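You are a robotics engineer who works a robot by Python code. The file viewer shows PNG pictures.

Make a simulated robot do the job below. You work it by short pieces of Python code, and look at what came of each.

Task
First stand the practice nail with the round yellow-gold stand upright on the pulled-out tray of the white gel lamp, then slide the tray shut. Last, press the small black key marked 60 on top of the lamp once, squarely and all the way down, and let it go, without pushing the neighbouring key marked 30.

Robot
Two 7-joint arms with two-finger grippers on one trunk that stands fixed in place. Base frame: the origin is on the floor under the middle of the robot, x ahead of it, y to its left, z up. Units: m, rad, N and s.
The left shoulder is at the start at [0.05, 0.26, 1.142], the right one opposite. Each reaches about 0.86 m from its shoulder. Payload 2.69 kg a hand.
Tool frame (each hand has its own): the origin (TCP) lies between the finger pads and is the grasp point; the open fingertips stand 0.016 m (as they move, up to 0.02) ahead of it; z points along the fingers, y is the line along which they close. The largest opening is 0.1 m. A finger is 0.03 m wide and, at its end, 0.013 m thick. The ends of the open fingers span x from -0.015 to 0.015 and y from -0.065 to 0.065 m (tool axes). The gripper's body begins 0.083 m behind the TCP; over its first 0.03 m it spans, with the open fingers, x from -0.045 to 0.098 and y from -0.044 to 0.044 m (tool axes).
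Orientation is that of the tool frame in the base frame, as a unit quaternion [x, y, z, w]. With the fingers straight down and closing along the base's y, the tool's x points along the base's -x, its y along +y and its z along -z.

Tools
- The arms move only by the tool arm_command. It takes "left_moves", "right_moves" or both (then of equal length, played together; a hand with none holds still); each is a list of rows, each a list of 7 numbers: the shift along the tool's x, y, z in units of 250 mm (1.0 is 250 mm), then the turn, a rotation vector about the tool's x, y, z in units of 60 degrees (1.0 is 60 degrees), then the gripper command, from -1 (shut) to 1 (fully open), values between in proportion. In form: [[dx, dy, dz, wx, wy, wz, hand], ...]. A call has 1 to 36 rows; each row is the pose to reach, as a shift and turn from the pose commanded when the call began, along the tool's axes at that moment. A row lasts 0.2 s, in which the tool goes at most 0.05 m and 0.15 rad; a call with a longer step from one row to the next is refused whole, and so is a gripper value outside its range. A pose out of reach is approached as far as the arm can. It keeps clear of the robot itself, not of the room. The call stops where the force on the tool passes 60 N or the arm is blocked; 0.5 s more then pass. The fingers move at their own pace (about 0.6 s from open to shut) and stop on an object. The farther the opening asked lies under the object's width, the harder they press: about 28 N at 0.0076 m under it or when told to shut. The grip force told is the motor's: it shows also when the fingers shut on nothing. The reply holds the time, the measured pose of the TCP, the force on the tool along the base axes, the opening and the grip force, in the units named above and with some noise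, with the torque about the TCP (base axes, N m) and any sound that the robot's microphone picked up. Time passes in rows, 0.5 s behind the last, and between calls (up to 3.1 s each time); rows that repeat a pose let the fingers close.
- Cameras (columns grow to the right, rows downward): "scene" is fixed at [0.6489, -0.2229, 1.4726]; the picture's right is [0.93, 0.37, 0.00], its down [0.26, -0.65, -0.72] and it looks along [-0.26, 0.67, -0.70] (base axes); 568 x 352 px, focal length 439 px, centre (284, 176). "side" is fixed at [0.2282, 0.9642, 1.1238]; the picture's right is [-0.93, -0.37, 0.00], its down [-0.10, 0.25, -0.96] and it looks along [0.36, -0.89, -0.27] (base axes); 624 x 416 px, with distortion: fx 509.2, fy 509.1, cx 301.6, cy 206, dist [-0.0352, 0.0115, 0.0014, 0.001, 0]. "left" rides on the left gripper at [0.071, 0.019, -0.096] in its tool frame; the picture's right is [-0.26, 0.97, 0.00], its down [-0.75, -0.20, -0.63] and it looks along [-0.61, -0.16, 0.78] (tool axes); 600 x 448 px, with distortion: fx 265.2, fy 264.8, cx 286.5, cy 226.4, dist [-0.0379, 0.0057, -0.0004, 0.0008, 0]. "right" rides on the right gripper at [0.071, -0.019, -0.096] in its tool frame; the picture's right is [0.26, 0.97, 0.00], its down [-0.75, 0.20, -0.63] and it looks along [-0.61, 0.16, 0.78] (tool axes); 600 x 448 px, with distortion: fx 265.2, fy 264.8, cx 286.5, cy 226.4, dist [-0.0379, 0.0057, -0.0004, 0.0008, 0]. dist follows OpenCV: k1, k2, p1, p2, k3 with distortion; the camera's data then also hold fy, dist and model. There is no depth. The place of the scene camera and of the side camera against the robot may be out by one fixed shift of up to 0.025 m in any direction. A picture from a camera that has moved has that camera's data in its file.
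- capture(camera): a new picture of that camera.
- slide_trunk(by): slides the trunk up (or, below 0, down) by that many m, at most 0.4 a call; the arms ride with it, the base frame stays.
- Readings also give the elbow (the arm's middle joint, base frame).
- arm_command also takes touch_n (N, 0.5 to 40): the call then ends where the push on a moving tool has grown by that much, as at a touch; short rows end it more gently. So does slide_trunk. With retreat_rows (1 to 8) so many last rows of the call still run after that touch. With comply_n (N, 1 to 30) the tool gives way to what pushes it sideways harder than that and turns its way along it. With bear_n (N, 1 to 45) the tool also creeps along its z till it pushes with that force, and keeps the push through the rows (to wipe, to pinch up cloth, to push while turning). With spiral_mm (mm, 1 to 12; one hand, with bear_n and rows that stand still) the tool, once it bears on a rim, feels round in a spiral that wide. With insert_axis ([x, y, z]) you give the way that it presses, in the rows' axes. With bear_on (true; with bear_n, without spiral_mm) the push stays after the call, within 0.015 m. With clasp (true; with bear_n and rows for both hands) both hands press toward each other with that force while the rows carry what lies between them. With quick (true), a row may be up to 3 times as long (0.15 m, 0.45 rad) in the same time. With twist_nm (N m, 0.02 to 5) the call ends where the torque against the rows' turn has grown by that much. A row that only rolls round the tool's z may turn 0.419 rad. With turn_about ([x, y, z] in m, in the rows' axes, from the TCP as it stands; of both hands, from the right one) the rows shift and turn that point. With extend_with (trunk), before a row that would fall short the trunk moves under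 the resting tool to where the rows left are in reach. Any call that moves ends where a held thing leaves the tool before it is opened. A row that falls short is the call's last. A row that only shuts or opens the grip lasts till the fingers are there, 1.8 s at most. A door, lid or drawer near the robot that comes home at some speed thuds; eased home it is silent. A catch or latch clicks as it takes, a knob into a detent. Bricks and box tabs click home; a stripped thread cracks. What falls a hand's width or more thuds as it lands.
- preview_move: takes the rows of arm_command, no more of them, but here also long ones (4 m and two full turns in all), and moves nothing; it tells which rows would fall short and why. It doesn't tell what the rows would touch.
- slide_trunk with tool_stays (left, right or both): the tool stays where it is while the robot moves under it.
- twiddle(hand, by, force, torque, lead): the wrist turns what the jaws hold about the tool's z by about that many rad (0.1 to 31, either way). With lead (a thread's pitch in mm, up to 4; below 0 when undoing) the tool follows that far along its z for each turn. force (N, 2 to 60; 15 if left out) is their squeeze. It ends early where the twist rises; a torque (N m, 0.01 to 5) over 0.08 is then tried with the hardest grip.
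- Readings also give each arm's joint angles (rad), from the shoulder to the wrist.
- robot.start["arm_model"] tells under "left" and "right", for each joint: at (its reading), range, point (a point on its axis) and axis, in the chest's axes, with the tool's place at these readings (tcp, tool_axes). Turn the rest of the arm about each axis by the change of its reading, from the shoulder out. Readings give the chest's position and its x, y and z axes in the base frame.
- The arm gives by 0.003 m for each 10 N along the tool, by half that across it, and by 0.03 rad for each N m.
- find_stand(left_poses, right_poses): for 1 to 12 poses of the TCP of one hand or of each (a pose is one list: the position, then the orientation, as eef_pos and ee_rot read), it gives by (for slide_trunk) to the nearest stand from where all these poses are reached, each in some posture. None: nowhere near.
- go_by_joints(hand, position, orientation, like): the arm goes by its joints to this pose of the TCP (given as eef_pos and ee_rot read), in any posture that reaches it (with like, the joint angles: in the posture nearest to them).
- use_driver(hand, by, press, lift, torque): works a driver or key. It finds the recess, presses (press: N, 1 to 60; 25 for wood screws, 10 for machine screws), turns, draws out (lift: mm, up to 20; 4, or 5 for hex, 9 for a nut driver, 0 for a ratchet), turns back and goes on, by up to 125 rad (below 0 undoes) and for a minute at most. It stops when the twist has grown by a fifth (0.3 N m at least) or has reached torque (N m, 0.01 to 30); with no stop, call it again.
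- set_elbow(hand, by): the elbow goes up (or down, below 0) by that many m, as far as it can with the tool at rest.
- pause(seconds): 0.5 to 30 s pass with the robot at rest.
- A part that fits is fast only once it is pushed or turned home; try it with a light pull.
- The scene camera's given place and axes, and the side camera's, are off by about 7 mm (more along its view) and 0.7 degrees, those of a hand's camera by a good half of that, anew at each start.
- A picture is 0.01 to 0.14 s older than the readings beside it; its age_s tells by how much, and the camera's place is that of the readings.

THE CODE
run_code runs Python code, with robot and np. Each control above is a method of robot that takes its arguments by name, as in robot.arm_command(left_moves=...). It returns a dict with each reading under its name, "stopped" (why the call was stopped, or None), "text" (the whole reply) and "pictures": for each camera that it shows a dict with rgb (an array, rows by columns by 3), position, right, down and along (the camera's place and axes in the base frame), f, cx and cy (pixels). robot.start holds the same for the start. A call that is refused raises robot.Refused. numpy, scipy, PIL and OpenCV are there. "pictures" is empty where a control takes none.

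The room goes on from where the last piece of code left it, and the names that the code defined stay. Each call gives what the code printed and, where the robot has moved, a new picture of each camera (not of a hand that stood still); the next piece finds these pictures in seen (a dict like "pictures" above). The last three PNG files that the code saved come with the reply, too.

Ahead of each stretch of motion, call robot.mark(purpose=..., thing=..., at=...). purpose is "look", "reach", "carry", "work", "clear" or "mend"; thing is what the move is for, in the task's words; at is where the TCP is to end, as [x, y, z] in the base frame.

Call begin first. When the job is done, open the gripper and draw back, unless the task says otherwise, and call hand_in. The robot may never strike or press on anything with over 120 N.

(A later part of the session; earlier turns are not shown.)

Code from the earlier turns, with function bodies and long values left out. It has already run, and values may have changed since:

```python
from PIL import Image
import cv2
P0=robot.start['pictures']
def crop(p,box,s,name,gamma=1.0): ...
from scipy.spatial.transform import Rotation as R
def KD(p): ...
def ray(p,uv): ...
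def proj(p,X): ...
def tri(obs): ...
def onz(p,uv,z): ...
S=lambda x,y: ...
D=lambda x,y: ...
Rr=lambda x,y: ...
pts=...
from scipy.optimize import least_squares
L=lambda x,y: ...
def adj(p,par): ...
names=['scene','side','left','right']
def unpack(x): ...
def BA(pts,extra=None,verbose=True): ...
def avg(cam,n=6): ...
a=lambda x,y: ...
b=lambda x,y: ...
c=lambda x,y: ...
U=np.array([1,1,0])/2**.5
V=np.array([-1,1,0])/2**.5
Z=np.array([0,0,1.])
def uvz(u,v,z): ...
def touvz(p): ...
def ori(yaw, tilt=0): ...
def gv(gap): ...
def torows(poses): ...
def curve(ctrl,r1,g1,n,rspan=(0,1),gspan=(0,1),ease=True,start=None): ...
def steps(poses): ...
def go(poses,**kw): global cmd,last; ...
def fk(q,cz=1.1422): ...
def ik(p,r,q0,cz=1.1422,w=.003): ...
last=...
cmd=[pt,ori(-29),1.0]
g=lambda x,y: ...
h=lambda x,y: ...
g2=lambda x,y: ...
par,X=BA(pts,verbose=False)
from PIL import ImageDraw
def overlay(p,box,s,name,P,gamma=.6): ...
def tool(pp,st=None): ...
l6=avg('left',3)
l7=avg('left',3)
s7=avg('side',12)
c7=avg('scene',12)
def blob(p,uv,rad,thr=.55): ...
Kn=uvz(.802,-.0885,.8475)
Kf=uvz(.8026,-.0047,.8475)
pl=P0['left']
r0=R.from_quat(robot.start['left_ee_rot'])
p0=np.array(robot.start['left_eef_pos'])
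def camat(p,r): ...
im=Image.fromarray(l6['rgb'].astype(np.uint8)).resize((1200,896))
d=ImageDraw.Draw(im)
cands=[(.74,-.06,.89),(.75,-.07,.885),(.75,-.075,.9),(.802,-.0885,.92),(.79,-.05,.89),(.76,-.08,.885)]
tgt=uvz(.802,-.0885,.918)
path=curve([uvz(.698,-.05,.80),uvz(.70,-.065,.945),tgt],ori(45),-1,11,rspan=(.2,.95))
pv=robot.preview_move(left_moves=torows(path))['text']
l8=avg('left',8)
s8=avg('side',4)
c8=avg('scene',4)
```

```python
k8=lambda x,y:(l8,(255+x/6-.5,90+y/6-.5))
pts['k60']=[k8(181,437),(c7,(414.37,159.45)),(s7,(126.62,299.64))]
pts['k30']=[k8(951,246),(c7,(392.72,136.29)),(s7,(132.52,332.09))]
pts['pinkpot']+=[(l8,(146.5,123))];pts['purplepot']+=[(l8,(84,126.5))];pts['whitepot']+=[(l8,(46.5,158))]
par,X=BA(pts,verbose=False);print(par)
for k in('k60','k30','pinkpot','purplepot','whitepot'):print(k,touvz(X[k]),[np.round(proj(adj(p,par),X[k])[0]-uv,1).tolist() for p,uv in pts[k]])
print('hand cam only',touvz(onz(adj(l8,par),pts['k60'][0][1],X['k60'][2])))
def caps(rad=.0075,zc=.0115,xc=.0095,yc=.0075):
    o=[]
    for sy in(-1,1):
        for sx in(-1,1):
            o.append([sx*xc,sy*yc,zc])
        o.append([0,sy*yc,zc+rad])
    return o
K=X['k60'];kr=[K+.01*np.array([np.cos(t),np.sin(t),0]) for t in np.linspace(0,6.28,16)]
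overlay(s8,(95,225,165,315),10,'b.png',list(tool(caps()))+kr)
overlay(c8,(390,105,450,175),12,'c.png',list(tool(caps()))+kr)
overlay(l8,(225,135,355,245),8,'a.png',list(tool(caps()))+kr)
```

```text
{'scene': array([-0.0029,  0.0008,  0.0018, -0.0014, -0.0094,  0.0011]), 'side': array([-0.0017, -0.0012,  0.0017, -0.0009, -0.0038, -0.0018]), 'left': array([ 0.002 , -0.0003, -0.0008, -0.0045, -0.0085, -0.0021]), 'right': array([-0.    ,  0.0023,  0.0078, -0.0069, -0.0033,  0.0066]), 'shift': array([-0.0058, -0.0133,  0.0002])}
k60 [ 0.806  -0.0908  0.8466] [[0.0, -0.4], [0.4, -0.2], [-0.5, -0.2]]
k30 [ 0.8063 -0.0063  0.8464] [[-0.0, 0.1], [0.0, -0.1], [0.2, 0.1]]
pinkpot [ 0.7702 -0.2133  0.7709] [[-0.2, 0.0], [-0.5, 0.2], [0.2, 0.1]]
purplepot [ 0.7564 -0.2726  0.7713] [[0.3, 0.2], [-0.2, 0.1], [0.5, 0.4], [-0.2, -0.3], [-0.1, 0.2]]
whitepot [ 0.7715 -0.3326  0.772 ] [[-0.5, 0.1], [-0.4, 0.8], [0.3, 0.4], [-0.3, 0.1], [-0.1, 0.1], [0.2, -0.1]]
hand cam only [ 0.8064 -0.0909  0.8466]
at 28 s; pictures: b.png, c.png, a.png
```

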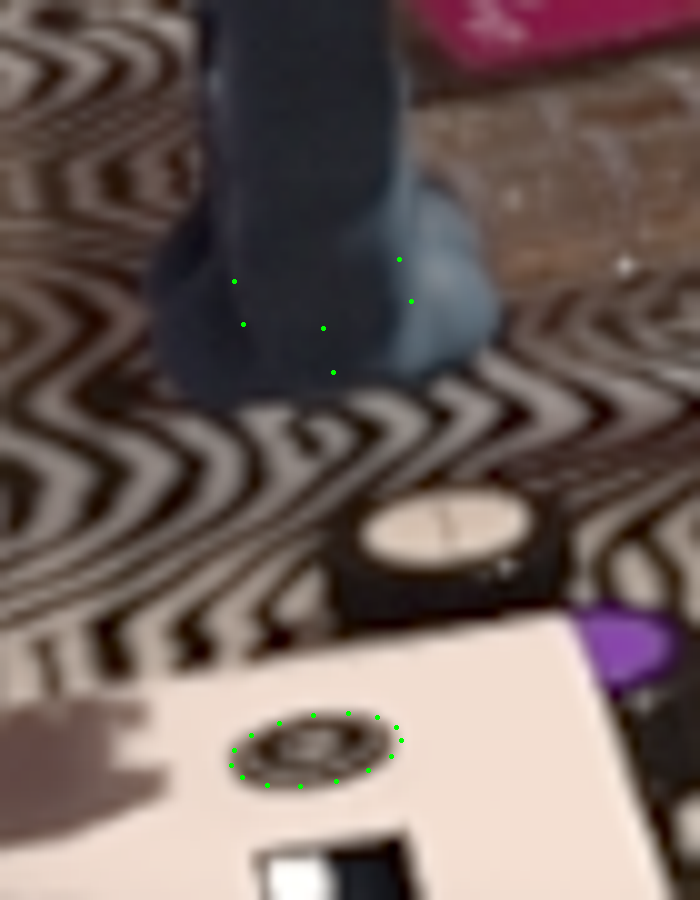

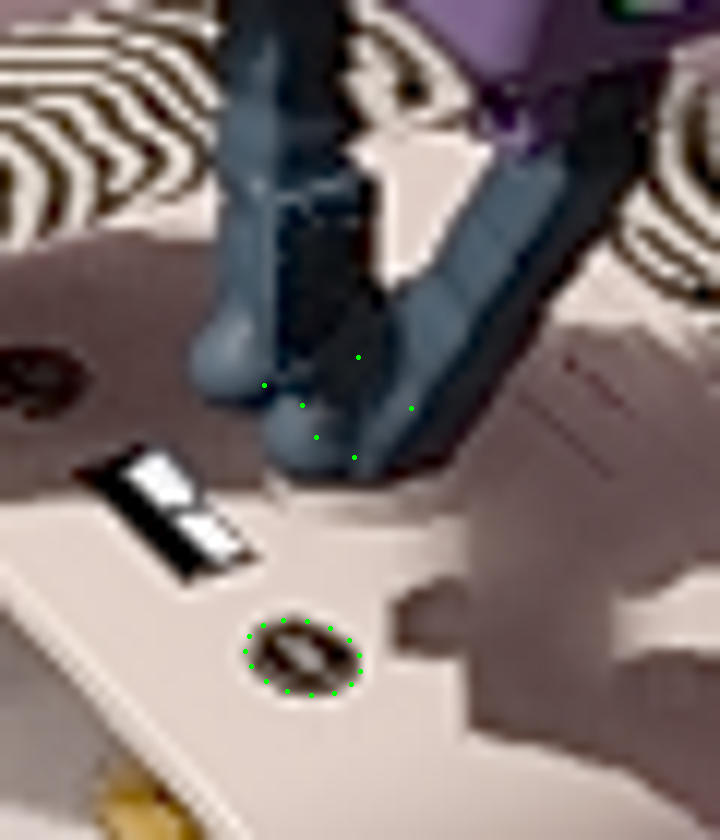

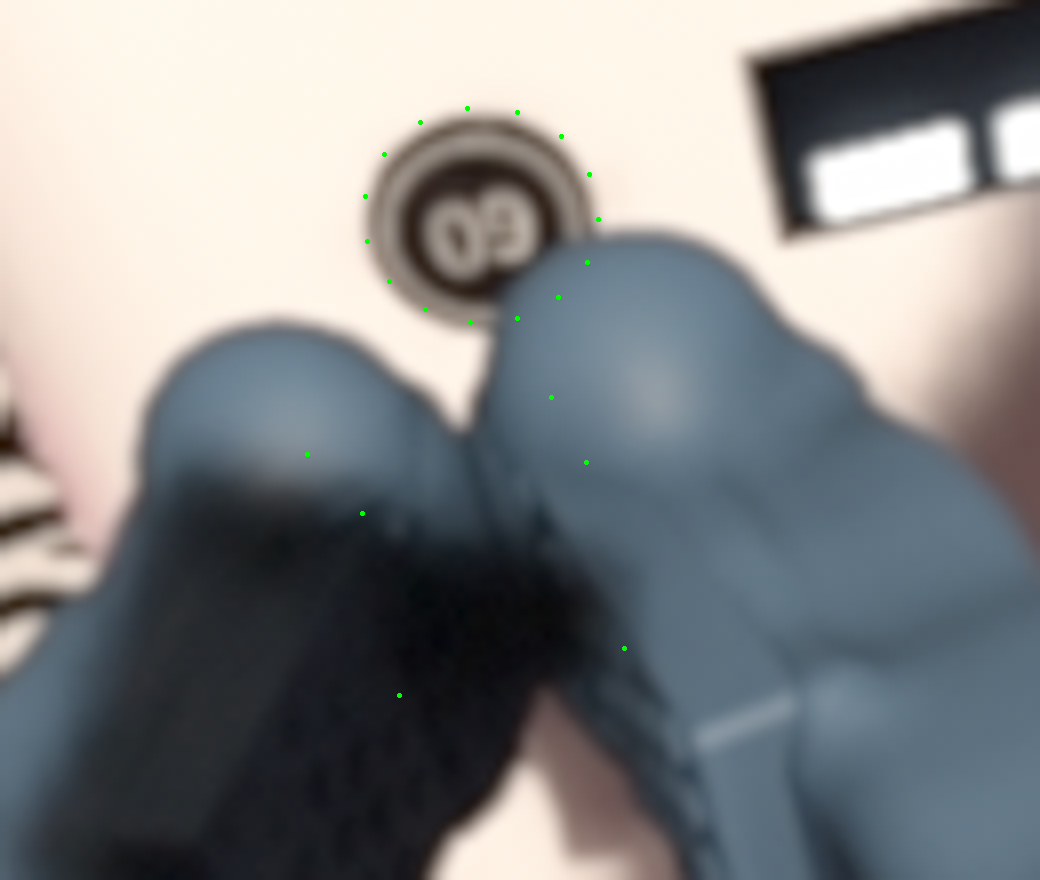

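```python
st8=dict(last)
crop(c8,(400,125,435,155),24,'c.png',.6)
def circ(P):
    P=np.array(P,float);s=least_squares(lambda x:np.linalg.norm(P-x[:2],axis=1)-x[2],[*P.mean(0),100]);return s.x
cr=circ([(495,335),(510,290),(560,248),(640,229),(720,252),(765,298)]);cl=circ([(140,450),(150,395),(200,340),(280,318),(350,338),(385,368)])
print(cr,cl)
hb=lambda c:(225+c[0]/8-.5,135+c[1]/8-.5)
sb=lambda x,y:(390+x/12-.5,105+y/12-.5)
db=lambda x,y:(95+x/10-.5,225+y/10-.5)
def BA2():
    keys=list(pts);X0=np.array([X[k] for k in keys])
    x0=np.r_[np.concatenate([par[n] for n in names]),par['shift'],X0.ravel(),[.011,.0105,.0115,.008],np.zeros(6)]
    def res(x):
        pr=unpack(x);XX=dict(zip(keys,x[27:-10].reshape(-1,3)));bx,by,bz,br=x[-10:-6];e8=x[-6:];r=[]
        def cam(p):
            q=adj(p,pr)
            if p is l8:
                c=np.array(st8['left_eef_pos']);dr=R.from_rotvec(e8[3:]);q['position']=c+dr.apply(q['position']-c)+e8[:3]
                for k in('right','down','along'):q[k]=dr.apply(q[k])
            return q
        def tl(pp): return np.array(st8['left_eef_pos'])+e8[:3]+(R.from_rotvec(e8[3:])*R.from_quat(st8['left_ee_rot'])).apply(pp)
        for k in keys:
            for p,uv in pts[k]: r+=list((proj(cam(p),XX[k])[0]-uv)/0.5)
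        for n in names:
            s=1 if n in('scene','side') else .55
            r+=list(pr[n][:3]/(np.array([.004,.004,.007])*s));r+=list(pr[n][3:]/(.007*s))
        r+=list(pr['shift']/.012)+list(e8[:3]/.001)+list(e8[3:]/.003)
        fr=[]
        for sy,c in((1,cr),(-1,cl)):
            Pb=tl([bx,sy*by,bz]);q=cam(l8);fr+=list((proj(q,Pb)[0]-hb(c))/.7);fr.append((265*br/np.linalg.norm(Pb-q['position'])-c[2]/8)/.7)
        fr+=list((proj(cam(c8),tl([bx,by,bz]))[0]-sb(233,360))/.5)+list((proj(cam(c8),tl([bx,-by,bz]))[0]-sb(308,433))/.5)
        fr+=list((proj(cam(s8),tl([bx,by,bz]))[0]-db(428,310))/.7)+list((proj(cam(s8),tl([-bx,by,bz]))[0]-db(228,337))/.7)
        fr.append((bz+br-.0195)/.001)
        res.fr=np.array(fr);res.tl=tl
        return np.array(r+fr)
    s=least_squares(res,x0,loss='soft_l1',f_scale=2,x_scale=.01);res(s.x)
    XX=dict(zip(keys,s.x[27:-10].reshape(-1,3)))
    print(np.round(res.fr,1),s.x[-10:],unpack(s.x))
    return unpack(s.x),XX,s.x[-10:]
par2,X2,ex=BA2()
print(touvz(X2['k60']),touvz(X2['k60']-ex[4:7]),X2['tray corner +y'],X2['gold base'])
```

```text
[636.6879 377.6448 150.5173] [276.7466 455.092  138.272 ]
[-0.2 -0.8 -0.7 -0.   0.3  0.8  0.8  0.3  0.8  0.5 -0.2 -0.3 -0.  -0.4
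 -0.2] [ 0.0111  0.0108  0.0108  0.0085 -0.002  -0.0001 -0.0008  0.0001 -0.0004
 -0.0001] {'scene': array([-0.0023,  0.0008,  0.0032, -0.0012, -0.0115,  0.0048]), 'side': array([-0.0012, -0.0016,  0.0028, -0.0023, -0.0026, -0.0046]), 'left': array([ 0.0002, -0.0007,  0.0005, -0.0036, -0.0095, -0.0022]), 'right': array([-0.0004,  0.0014,  0.0085, -0.0051, -0.0045,  0.0077]), 'shift': array([-0.0049, -0.0148,  0.    ])}
[ 0.8039 -0.0915  0.8455] [ 0.8054 -0.0928  0.8463] [0.4224 0.464  0.7558] [0.5947 0.158  0.7497]
at 28 s; pictures: c.png
```

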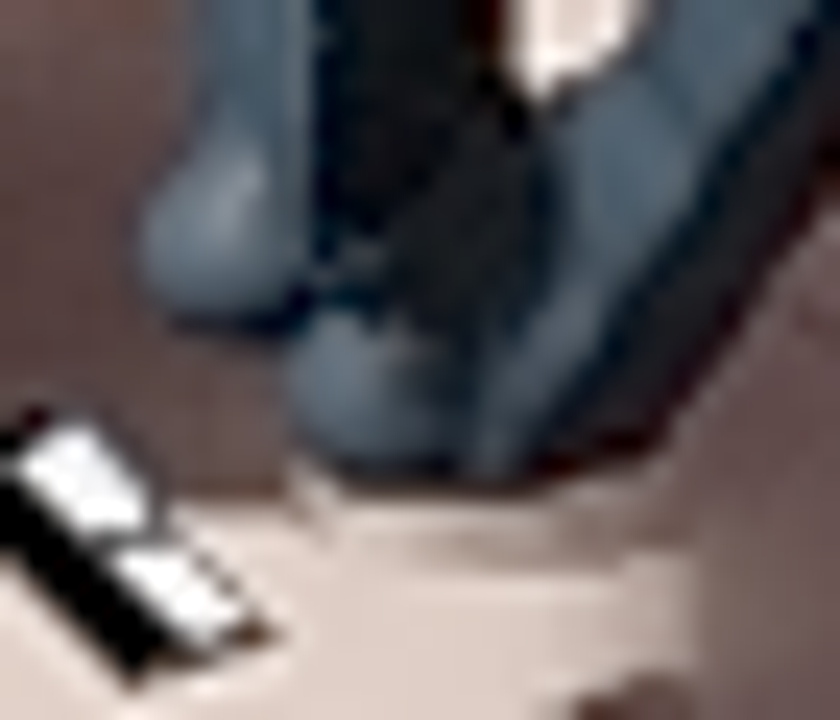

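```python
par=par2;X=X2
Bc=np.array([.0111,.0108,.0108]);Br=.0085
K=uvz(.8054,-.0928,.8463)
rp=ori(45,7)*R.from_euler('x',6,degrees=True)
for sx in(1,-1):
    for sy in(1,-1):print(sx,sy,touvz(rp.apply(Bc*[sx,sy,1])))
tcp_touch=K+Z*Br-rp.apply(Bc);print(touvz(tcp_touch))
robot.mark(purpose="reach",thing="small black key marked 60",at=[float(x) for x in tcp_touch])
tgt=tcp_touch+Z*.007
path=curve([tgt+Z*.02,tgt],rp,-1,6,rspan=(0,.8))
pv=robot.preview_move(left_moves=torows(path))['text'];print(pv)
assert 'every row' in pv
go(path)
l9=avg('left',4);s9=avg('side',4);c9=avg('scene',4)
bc=tool(Bc);print('bulb-key',touvz(bc-K))
K2=X['k60'];kr=[K2+.01*np.array([np.cos(t),np.sin(t),0]) for t in np.linspace(0,6.28,16)]
vert=[bc-Z*d for d in(0,.0085,bc[2]-K2[2])]
overlay(s9,(90,255,160,320),12,'b.png',vert+kr)
overlay(c9,(390,130,445,180),15,'c.png',vert+kr)
overlay(l9,(235,125,365,235),7,'a.png',vert+kr)
```

```text
1 1 [-0.0096  0.0096 -0.0131]
1 -1 [-0.0098 -0.0119 -0.0109]
-1 1 [ 0.0125  0.0096 -0.0104]
-1 -1 [ 0.0122 -0.0119 -0.0082]
[ 0.815  -0.1024  0.8679]
every row is in reach
t: 30.0
left_eef_pos: [0.6473, 0.5042, 0.875]
left_ee_rot: [-0.378, 0.922, -0.027, 0.077]
left_wrist_force: [-0.3, 0.5, 0.7]
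left_moment: [0.0, 0.0, -0.02]
left_finger_gap: 0.0
left_grasp_force: 26.4
left_joint angles: [1.271, 0.75, -1.117, 0.766, 1.241, -1.415, 0.74]
left_elbow: [0.2943, 0.4718, 1.078]
left joints allow a turn about the tool's z of: [3.665, -2.269]
trunk travel left (down, up): [-0.202, 0.12]
chest position: [-0.0004, -0.0006, 1.1452]
stopped: None | uvz [ 0.8142 -0.1012  0.875 ] | err [-0.0014  0.0003  0.0001] [-0.0032 -0.0029 -0.0011]
bulb-key [-0.0007  0.0012  0.0155]
at 30 s; pictures: scene, left, side, b.png, c.png, a.png
```

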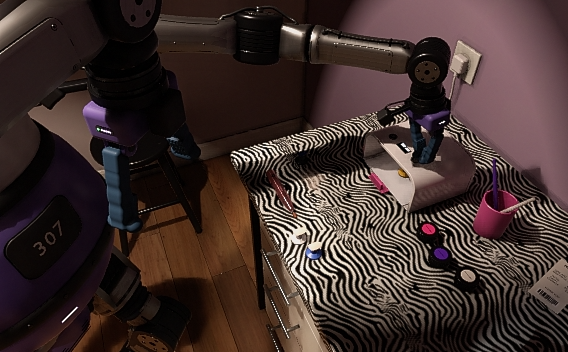

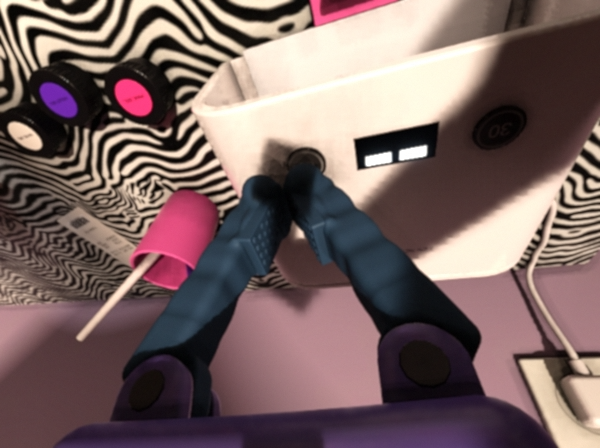

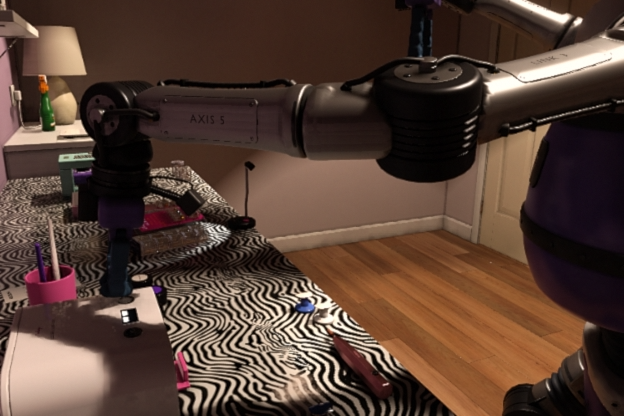

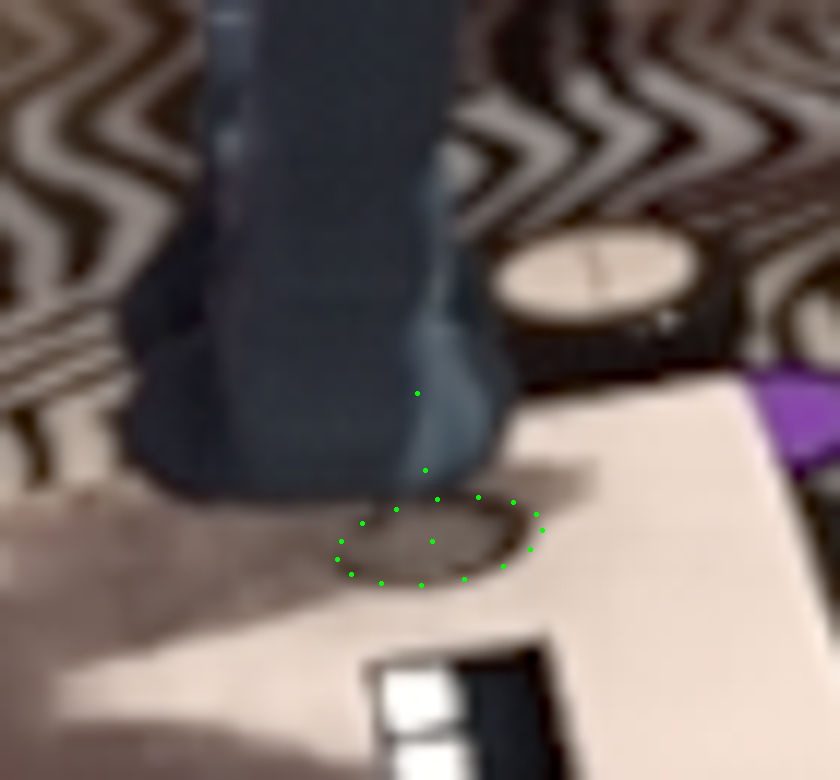

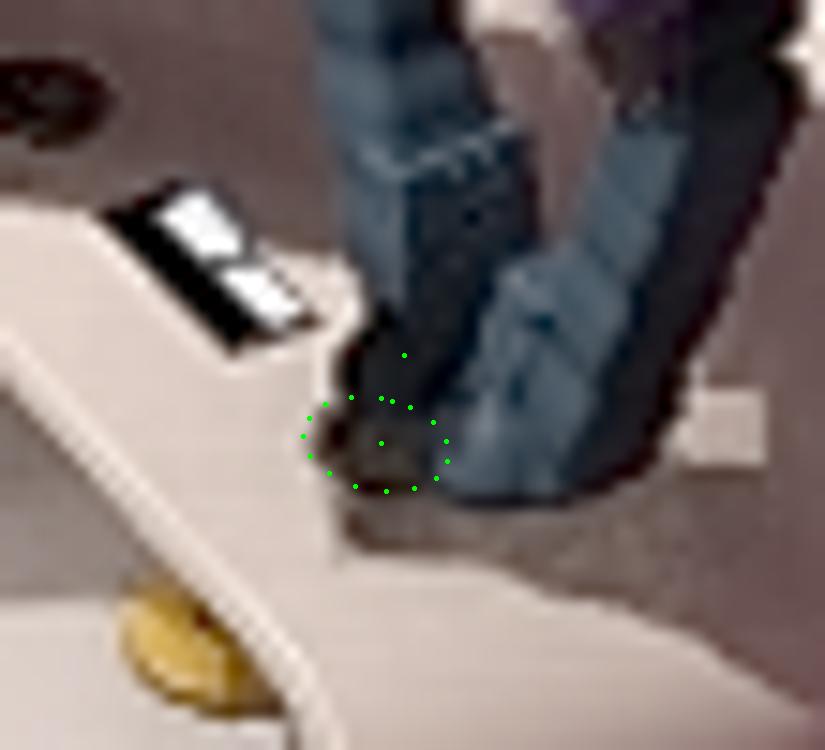

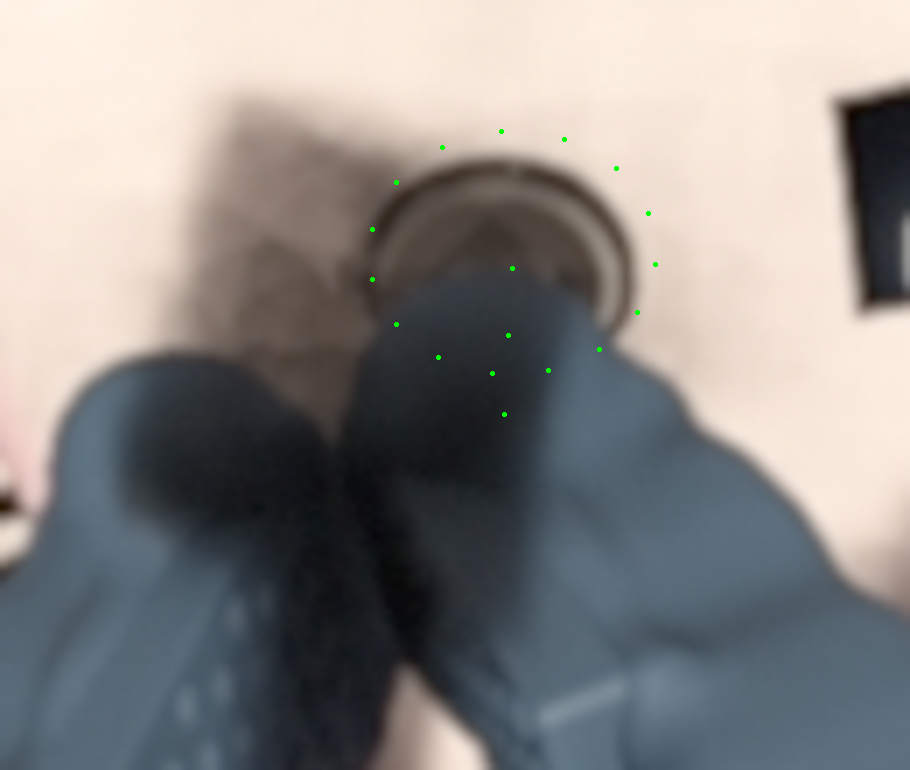

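```python
base=cmd[0]+.0007*U-.001*V
robot.mark(purpose="work",thing="small black key marked 60",at=[float(base[0]),float(base[1]),.865])
zs=list(np.arange(.8725,.8545,-.0015));zend=zs[-1]
path=[(np.array([base[0],base[1],z]),rp,-1) for z in zs]+[(np.array([base[0],base[1],zend+d]),rp,-1) for d in(.008,.022,.04,.052)]
pv=robot.preview_move(left_moves=torows(path))['text'];print(pv,zend)
assert 'every row' in pv
go(path,touch_n=13.0,retreat_rows=4)
print('stop z about',last['left_eef_pos'][2]-.052,'expected first touch',tcp_touch[2])
l10=avg('left',4);s10=avg('side',4);c10=avg('scene',4)
crop(l10,(180,0,520,220),3,'a.png',.7)
crop(c10,(350,110,480,225),8,'c.png',.7)
```

```text
every row is in reach 0.8545000000000007
t: 34.1
left_eef_pos: [0.6485, 0.5034, 0.9169]
left_ee_rot: [-0.378, 0.922, -0.027, 0.078]
left_wrist_force: [0.1, 0.2, -0.9]
left_moment: [-0.01, -0.02, 0.0]
left_finger_gap: 0.0
left_grasp_force: 26.9
left_joint angles: [1.33, 0.761, -1.089, 0.791, 1.222, -1.499, 0.749]
left_elbow: [0.2973, 0.4762, 1.0972]
left joints allow a turn about the tool's z of: [3.665, -2.269]
a touch in row 12; it went on from row 14
trunk travel left (down, up): [-0.205, 0.118]
chest position: [-0.0004, -0.0006, 1.1451]
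heard: click
stopped: None | uvz [ 0.8145 -0.1026  0.9169] | err [-0.0014 -0.0002  0.0104] [-0.0025 -0.0047 -0.0011]
stop z about 0.8649 expected first touch 0.8679340183141775
at 34 s; pictures: scene, left, side, a.png, c.png
```

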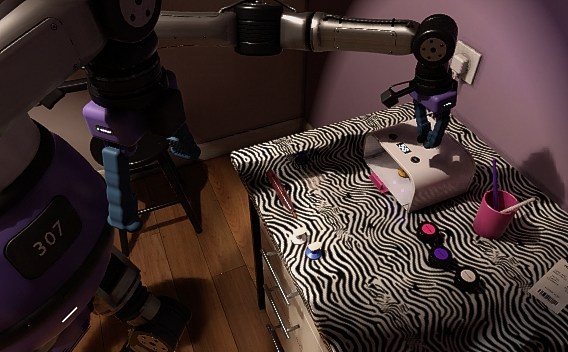

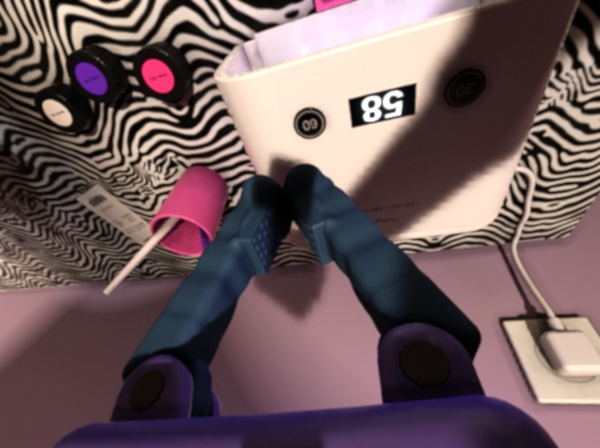

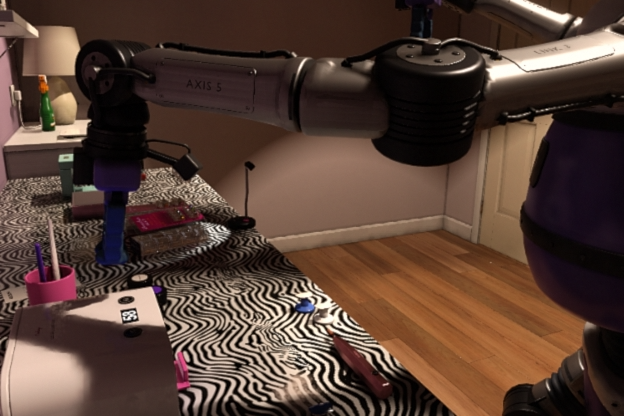

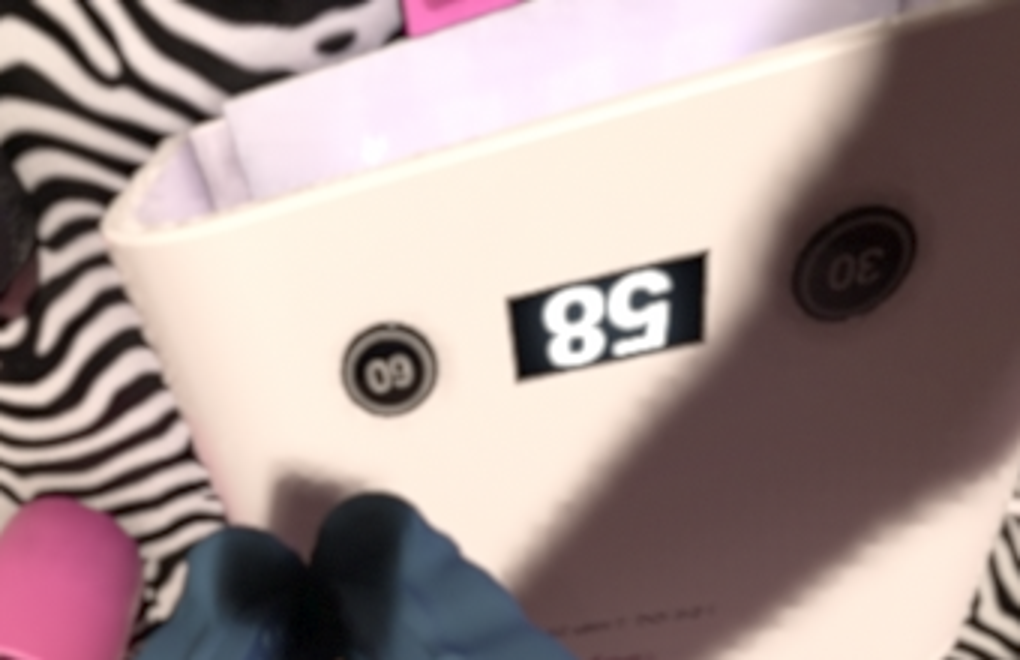

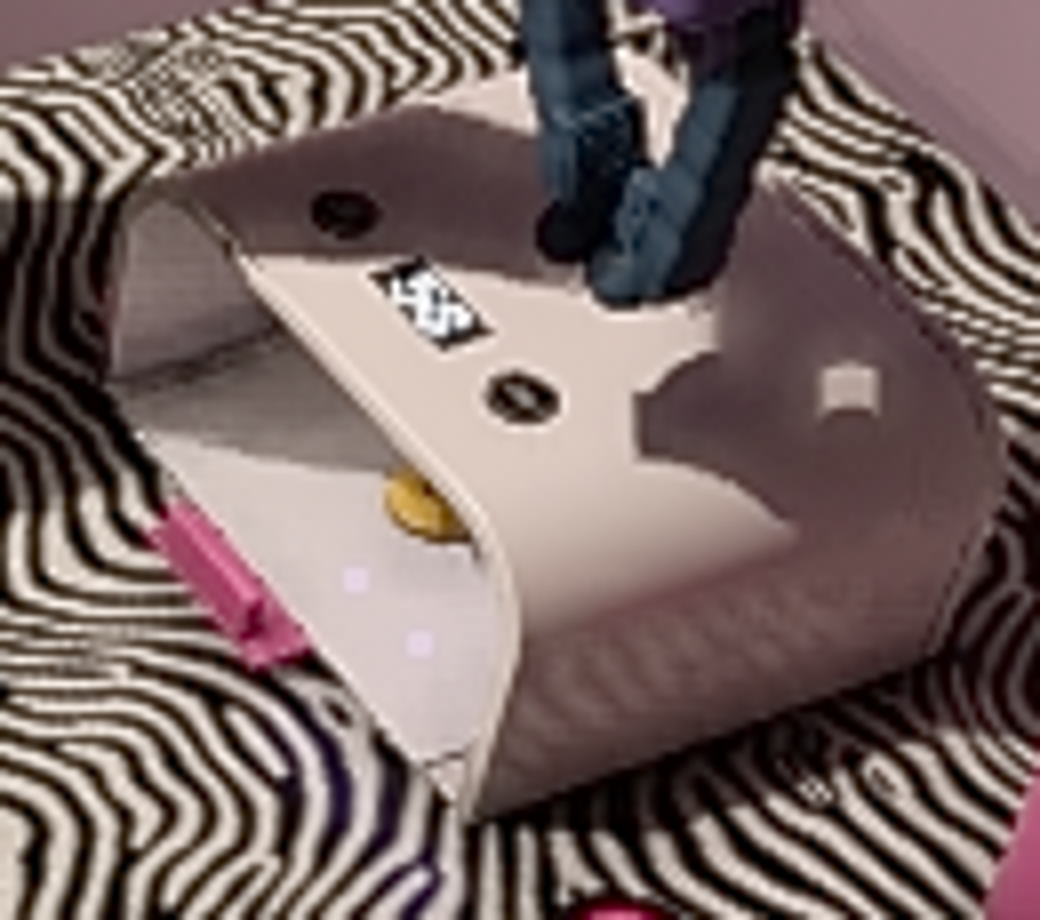

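```python
cmd=[np.array(last['left_eef_pos']),R.from_quat(last['left_ee_rot']),-1]
tgt=uvz(.68,-.07,.99)
robot.mark(purpose="clear",thing="white gel lamp",at=[float(x) for x in tgt])
path=curve([uvz(.79,-.098,.97),tgt],ori(45,7),1,7,gspan=(.1,.8))
pv=robot.preview_move(left_moves=torows(path))['text'];print(pv,steps(path))
assert 'every row' in pv
go(path)
cE=avg('scene',4);sE=avg('side',4);lE=avg('left',4)
crop(cE,(240,100,520,350),4,'c.png',.7)
crop(lE,(150,60,450,320),4,'a.png',.8)
ea=blob(cE,(415,160),7,.6);eb=blob(sE,(126,299),12,.6)
print('lamp shift',tri([(adj(cE,par),ea[0]),(adj(sE,par),eb[0])])[0]-X['key near(-y)'])
```

```text
every row is in reach (np.float64(0.031080078957172904), 0.021083595649633333)
t: 35.9
left_eef_pos: [0.5307, 0.4321, 0.9887]
left_ee_rot: [-0.384, 0.922, 0.024, 0.055]
left_wrist_force: [-0.2, -0.7, 0.6]
left_moment: [0.02, 0.01, 0.02]
left_finger_gap: 0.0998
left_grasp_force: 0.0
left_joint angles: [1.292, 1.035, -1.045, 1.559, 1.3, -1.813, 1.223]
left_elbow: [0.2291, 0.5332, 1.109]
left joints allow a turn about the tool's z of: [4.189, -1.745]
trunk travel left (down, up): [-0.205, 0.118]
chest position: [0.0008, -0.0003, 1.1483]
stopped: None | uvz [ 0.6808 -0.0697  0.9887] | err [ 0.0004  0.0008 -0.0013] [-0.0001  0.003   0.004 ]
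lamp shift [ 0.0157  0.0157 -0.0007]
at 36 s; pictures: scene, left, side, c.png, a.png
```

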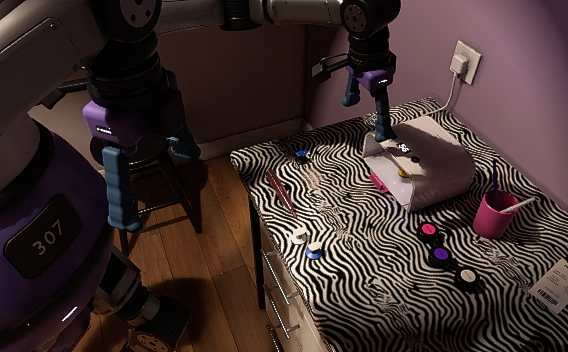

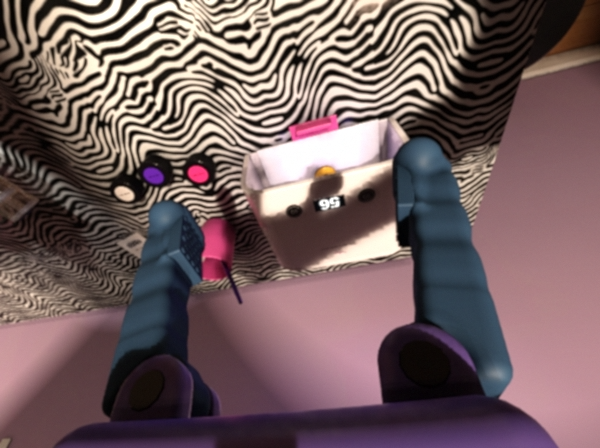

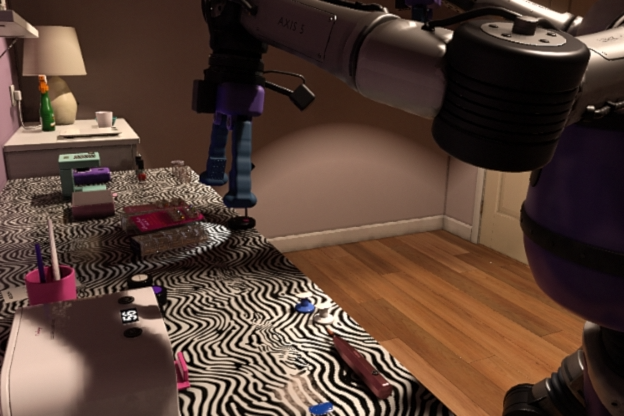

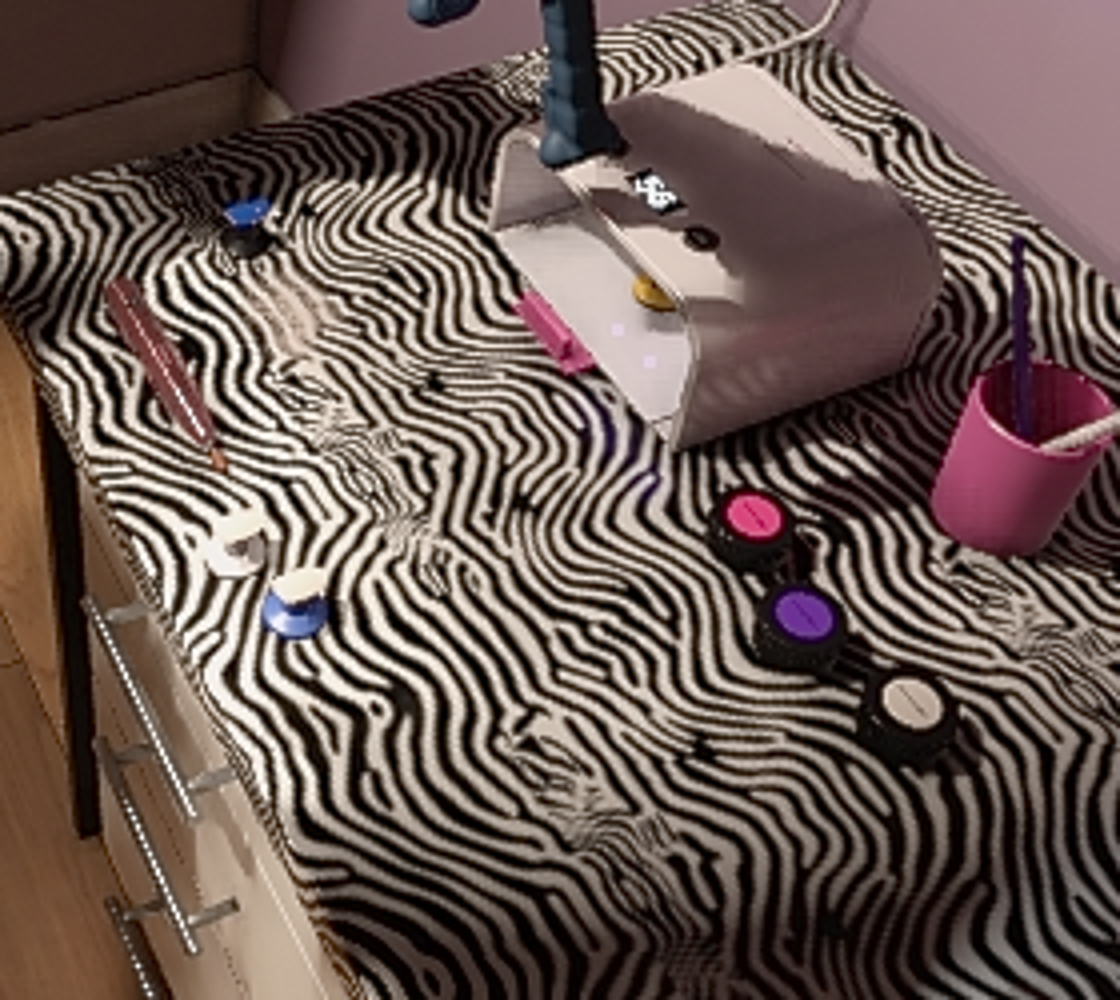

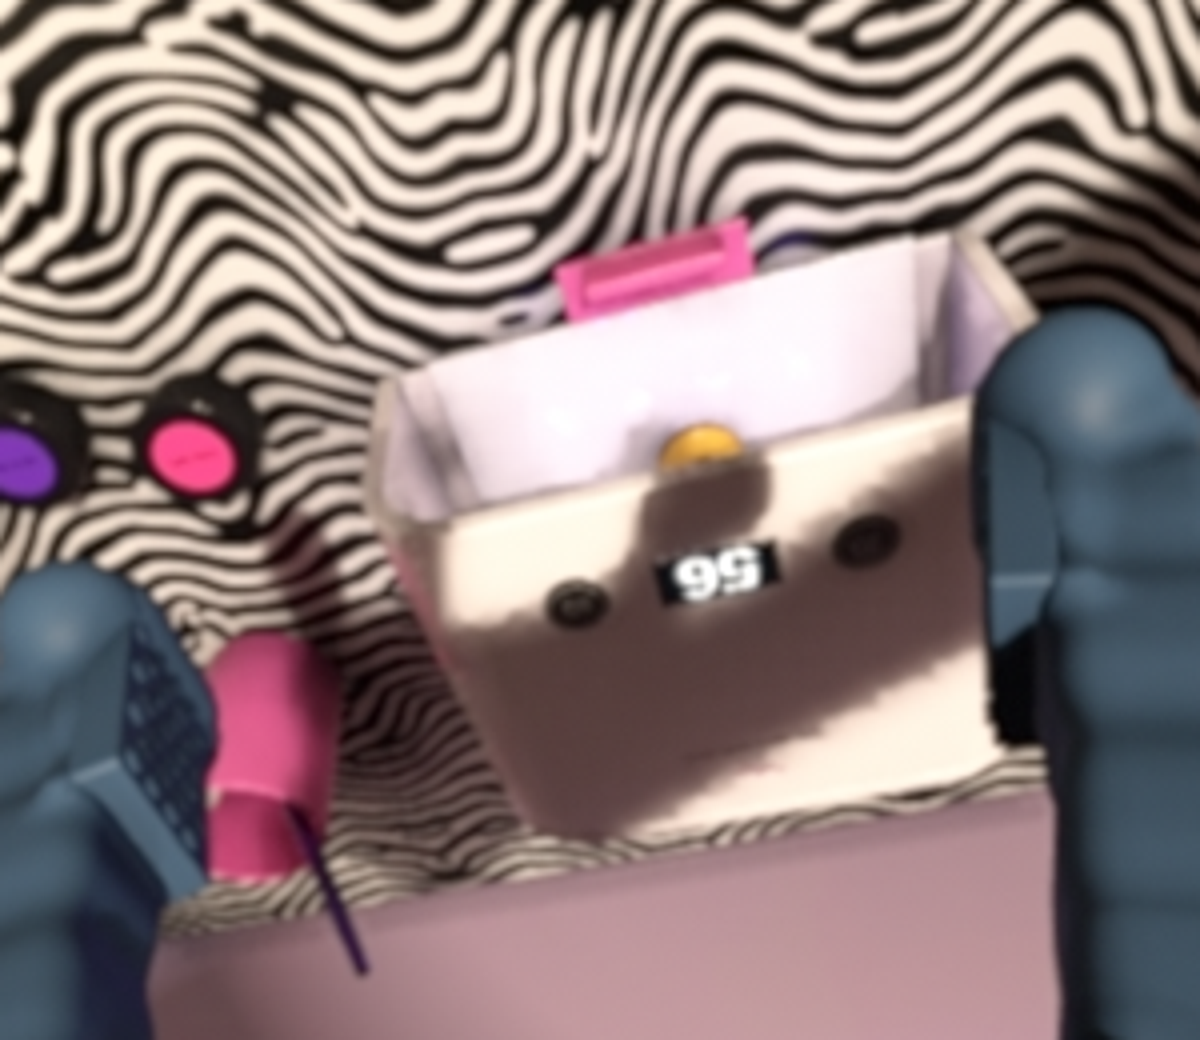

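Request:
hand_in()

```text
Handed in.
```

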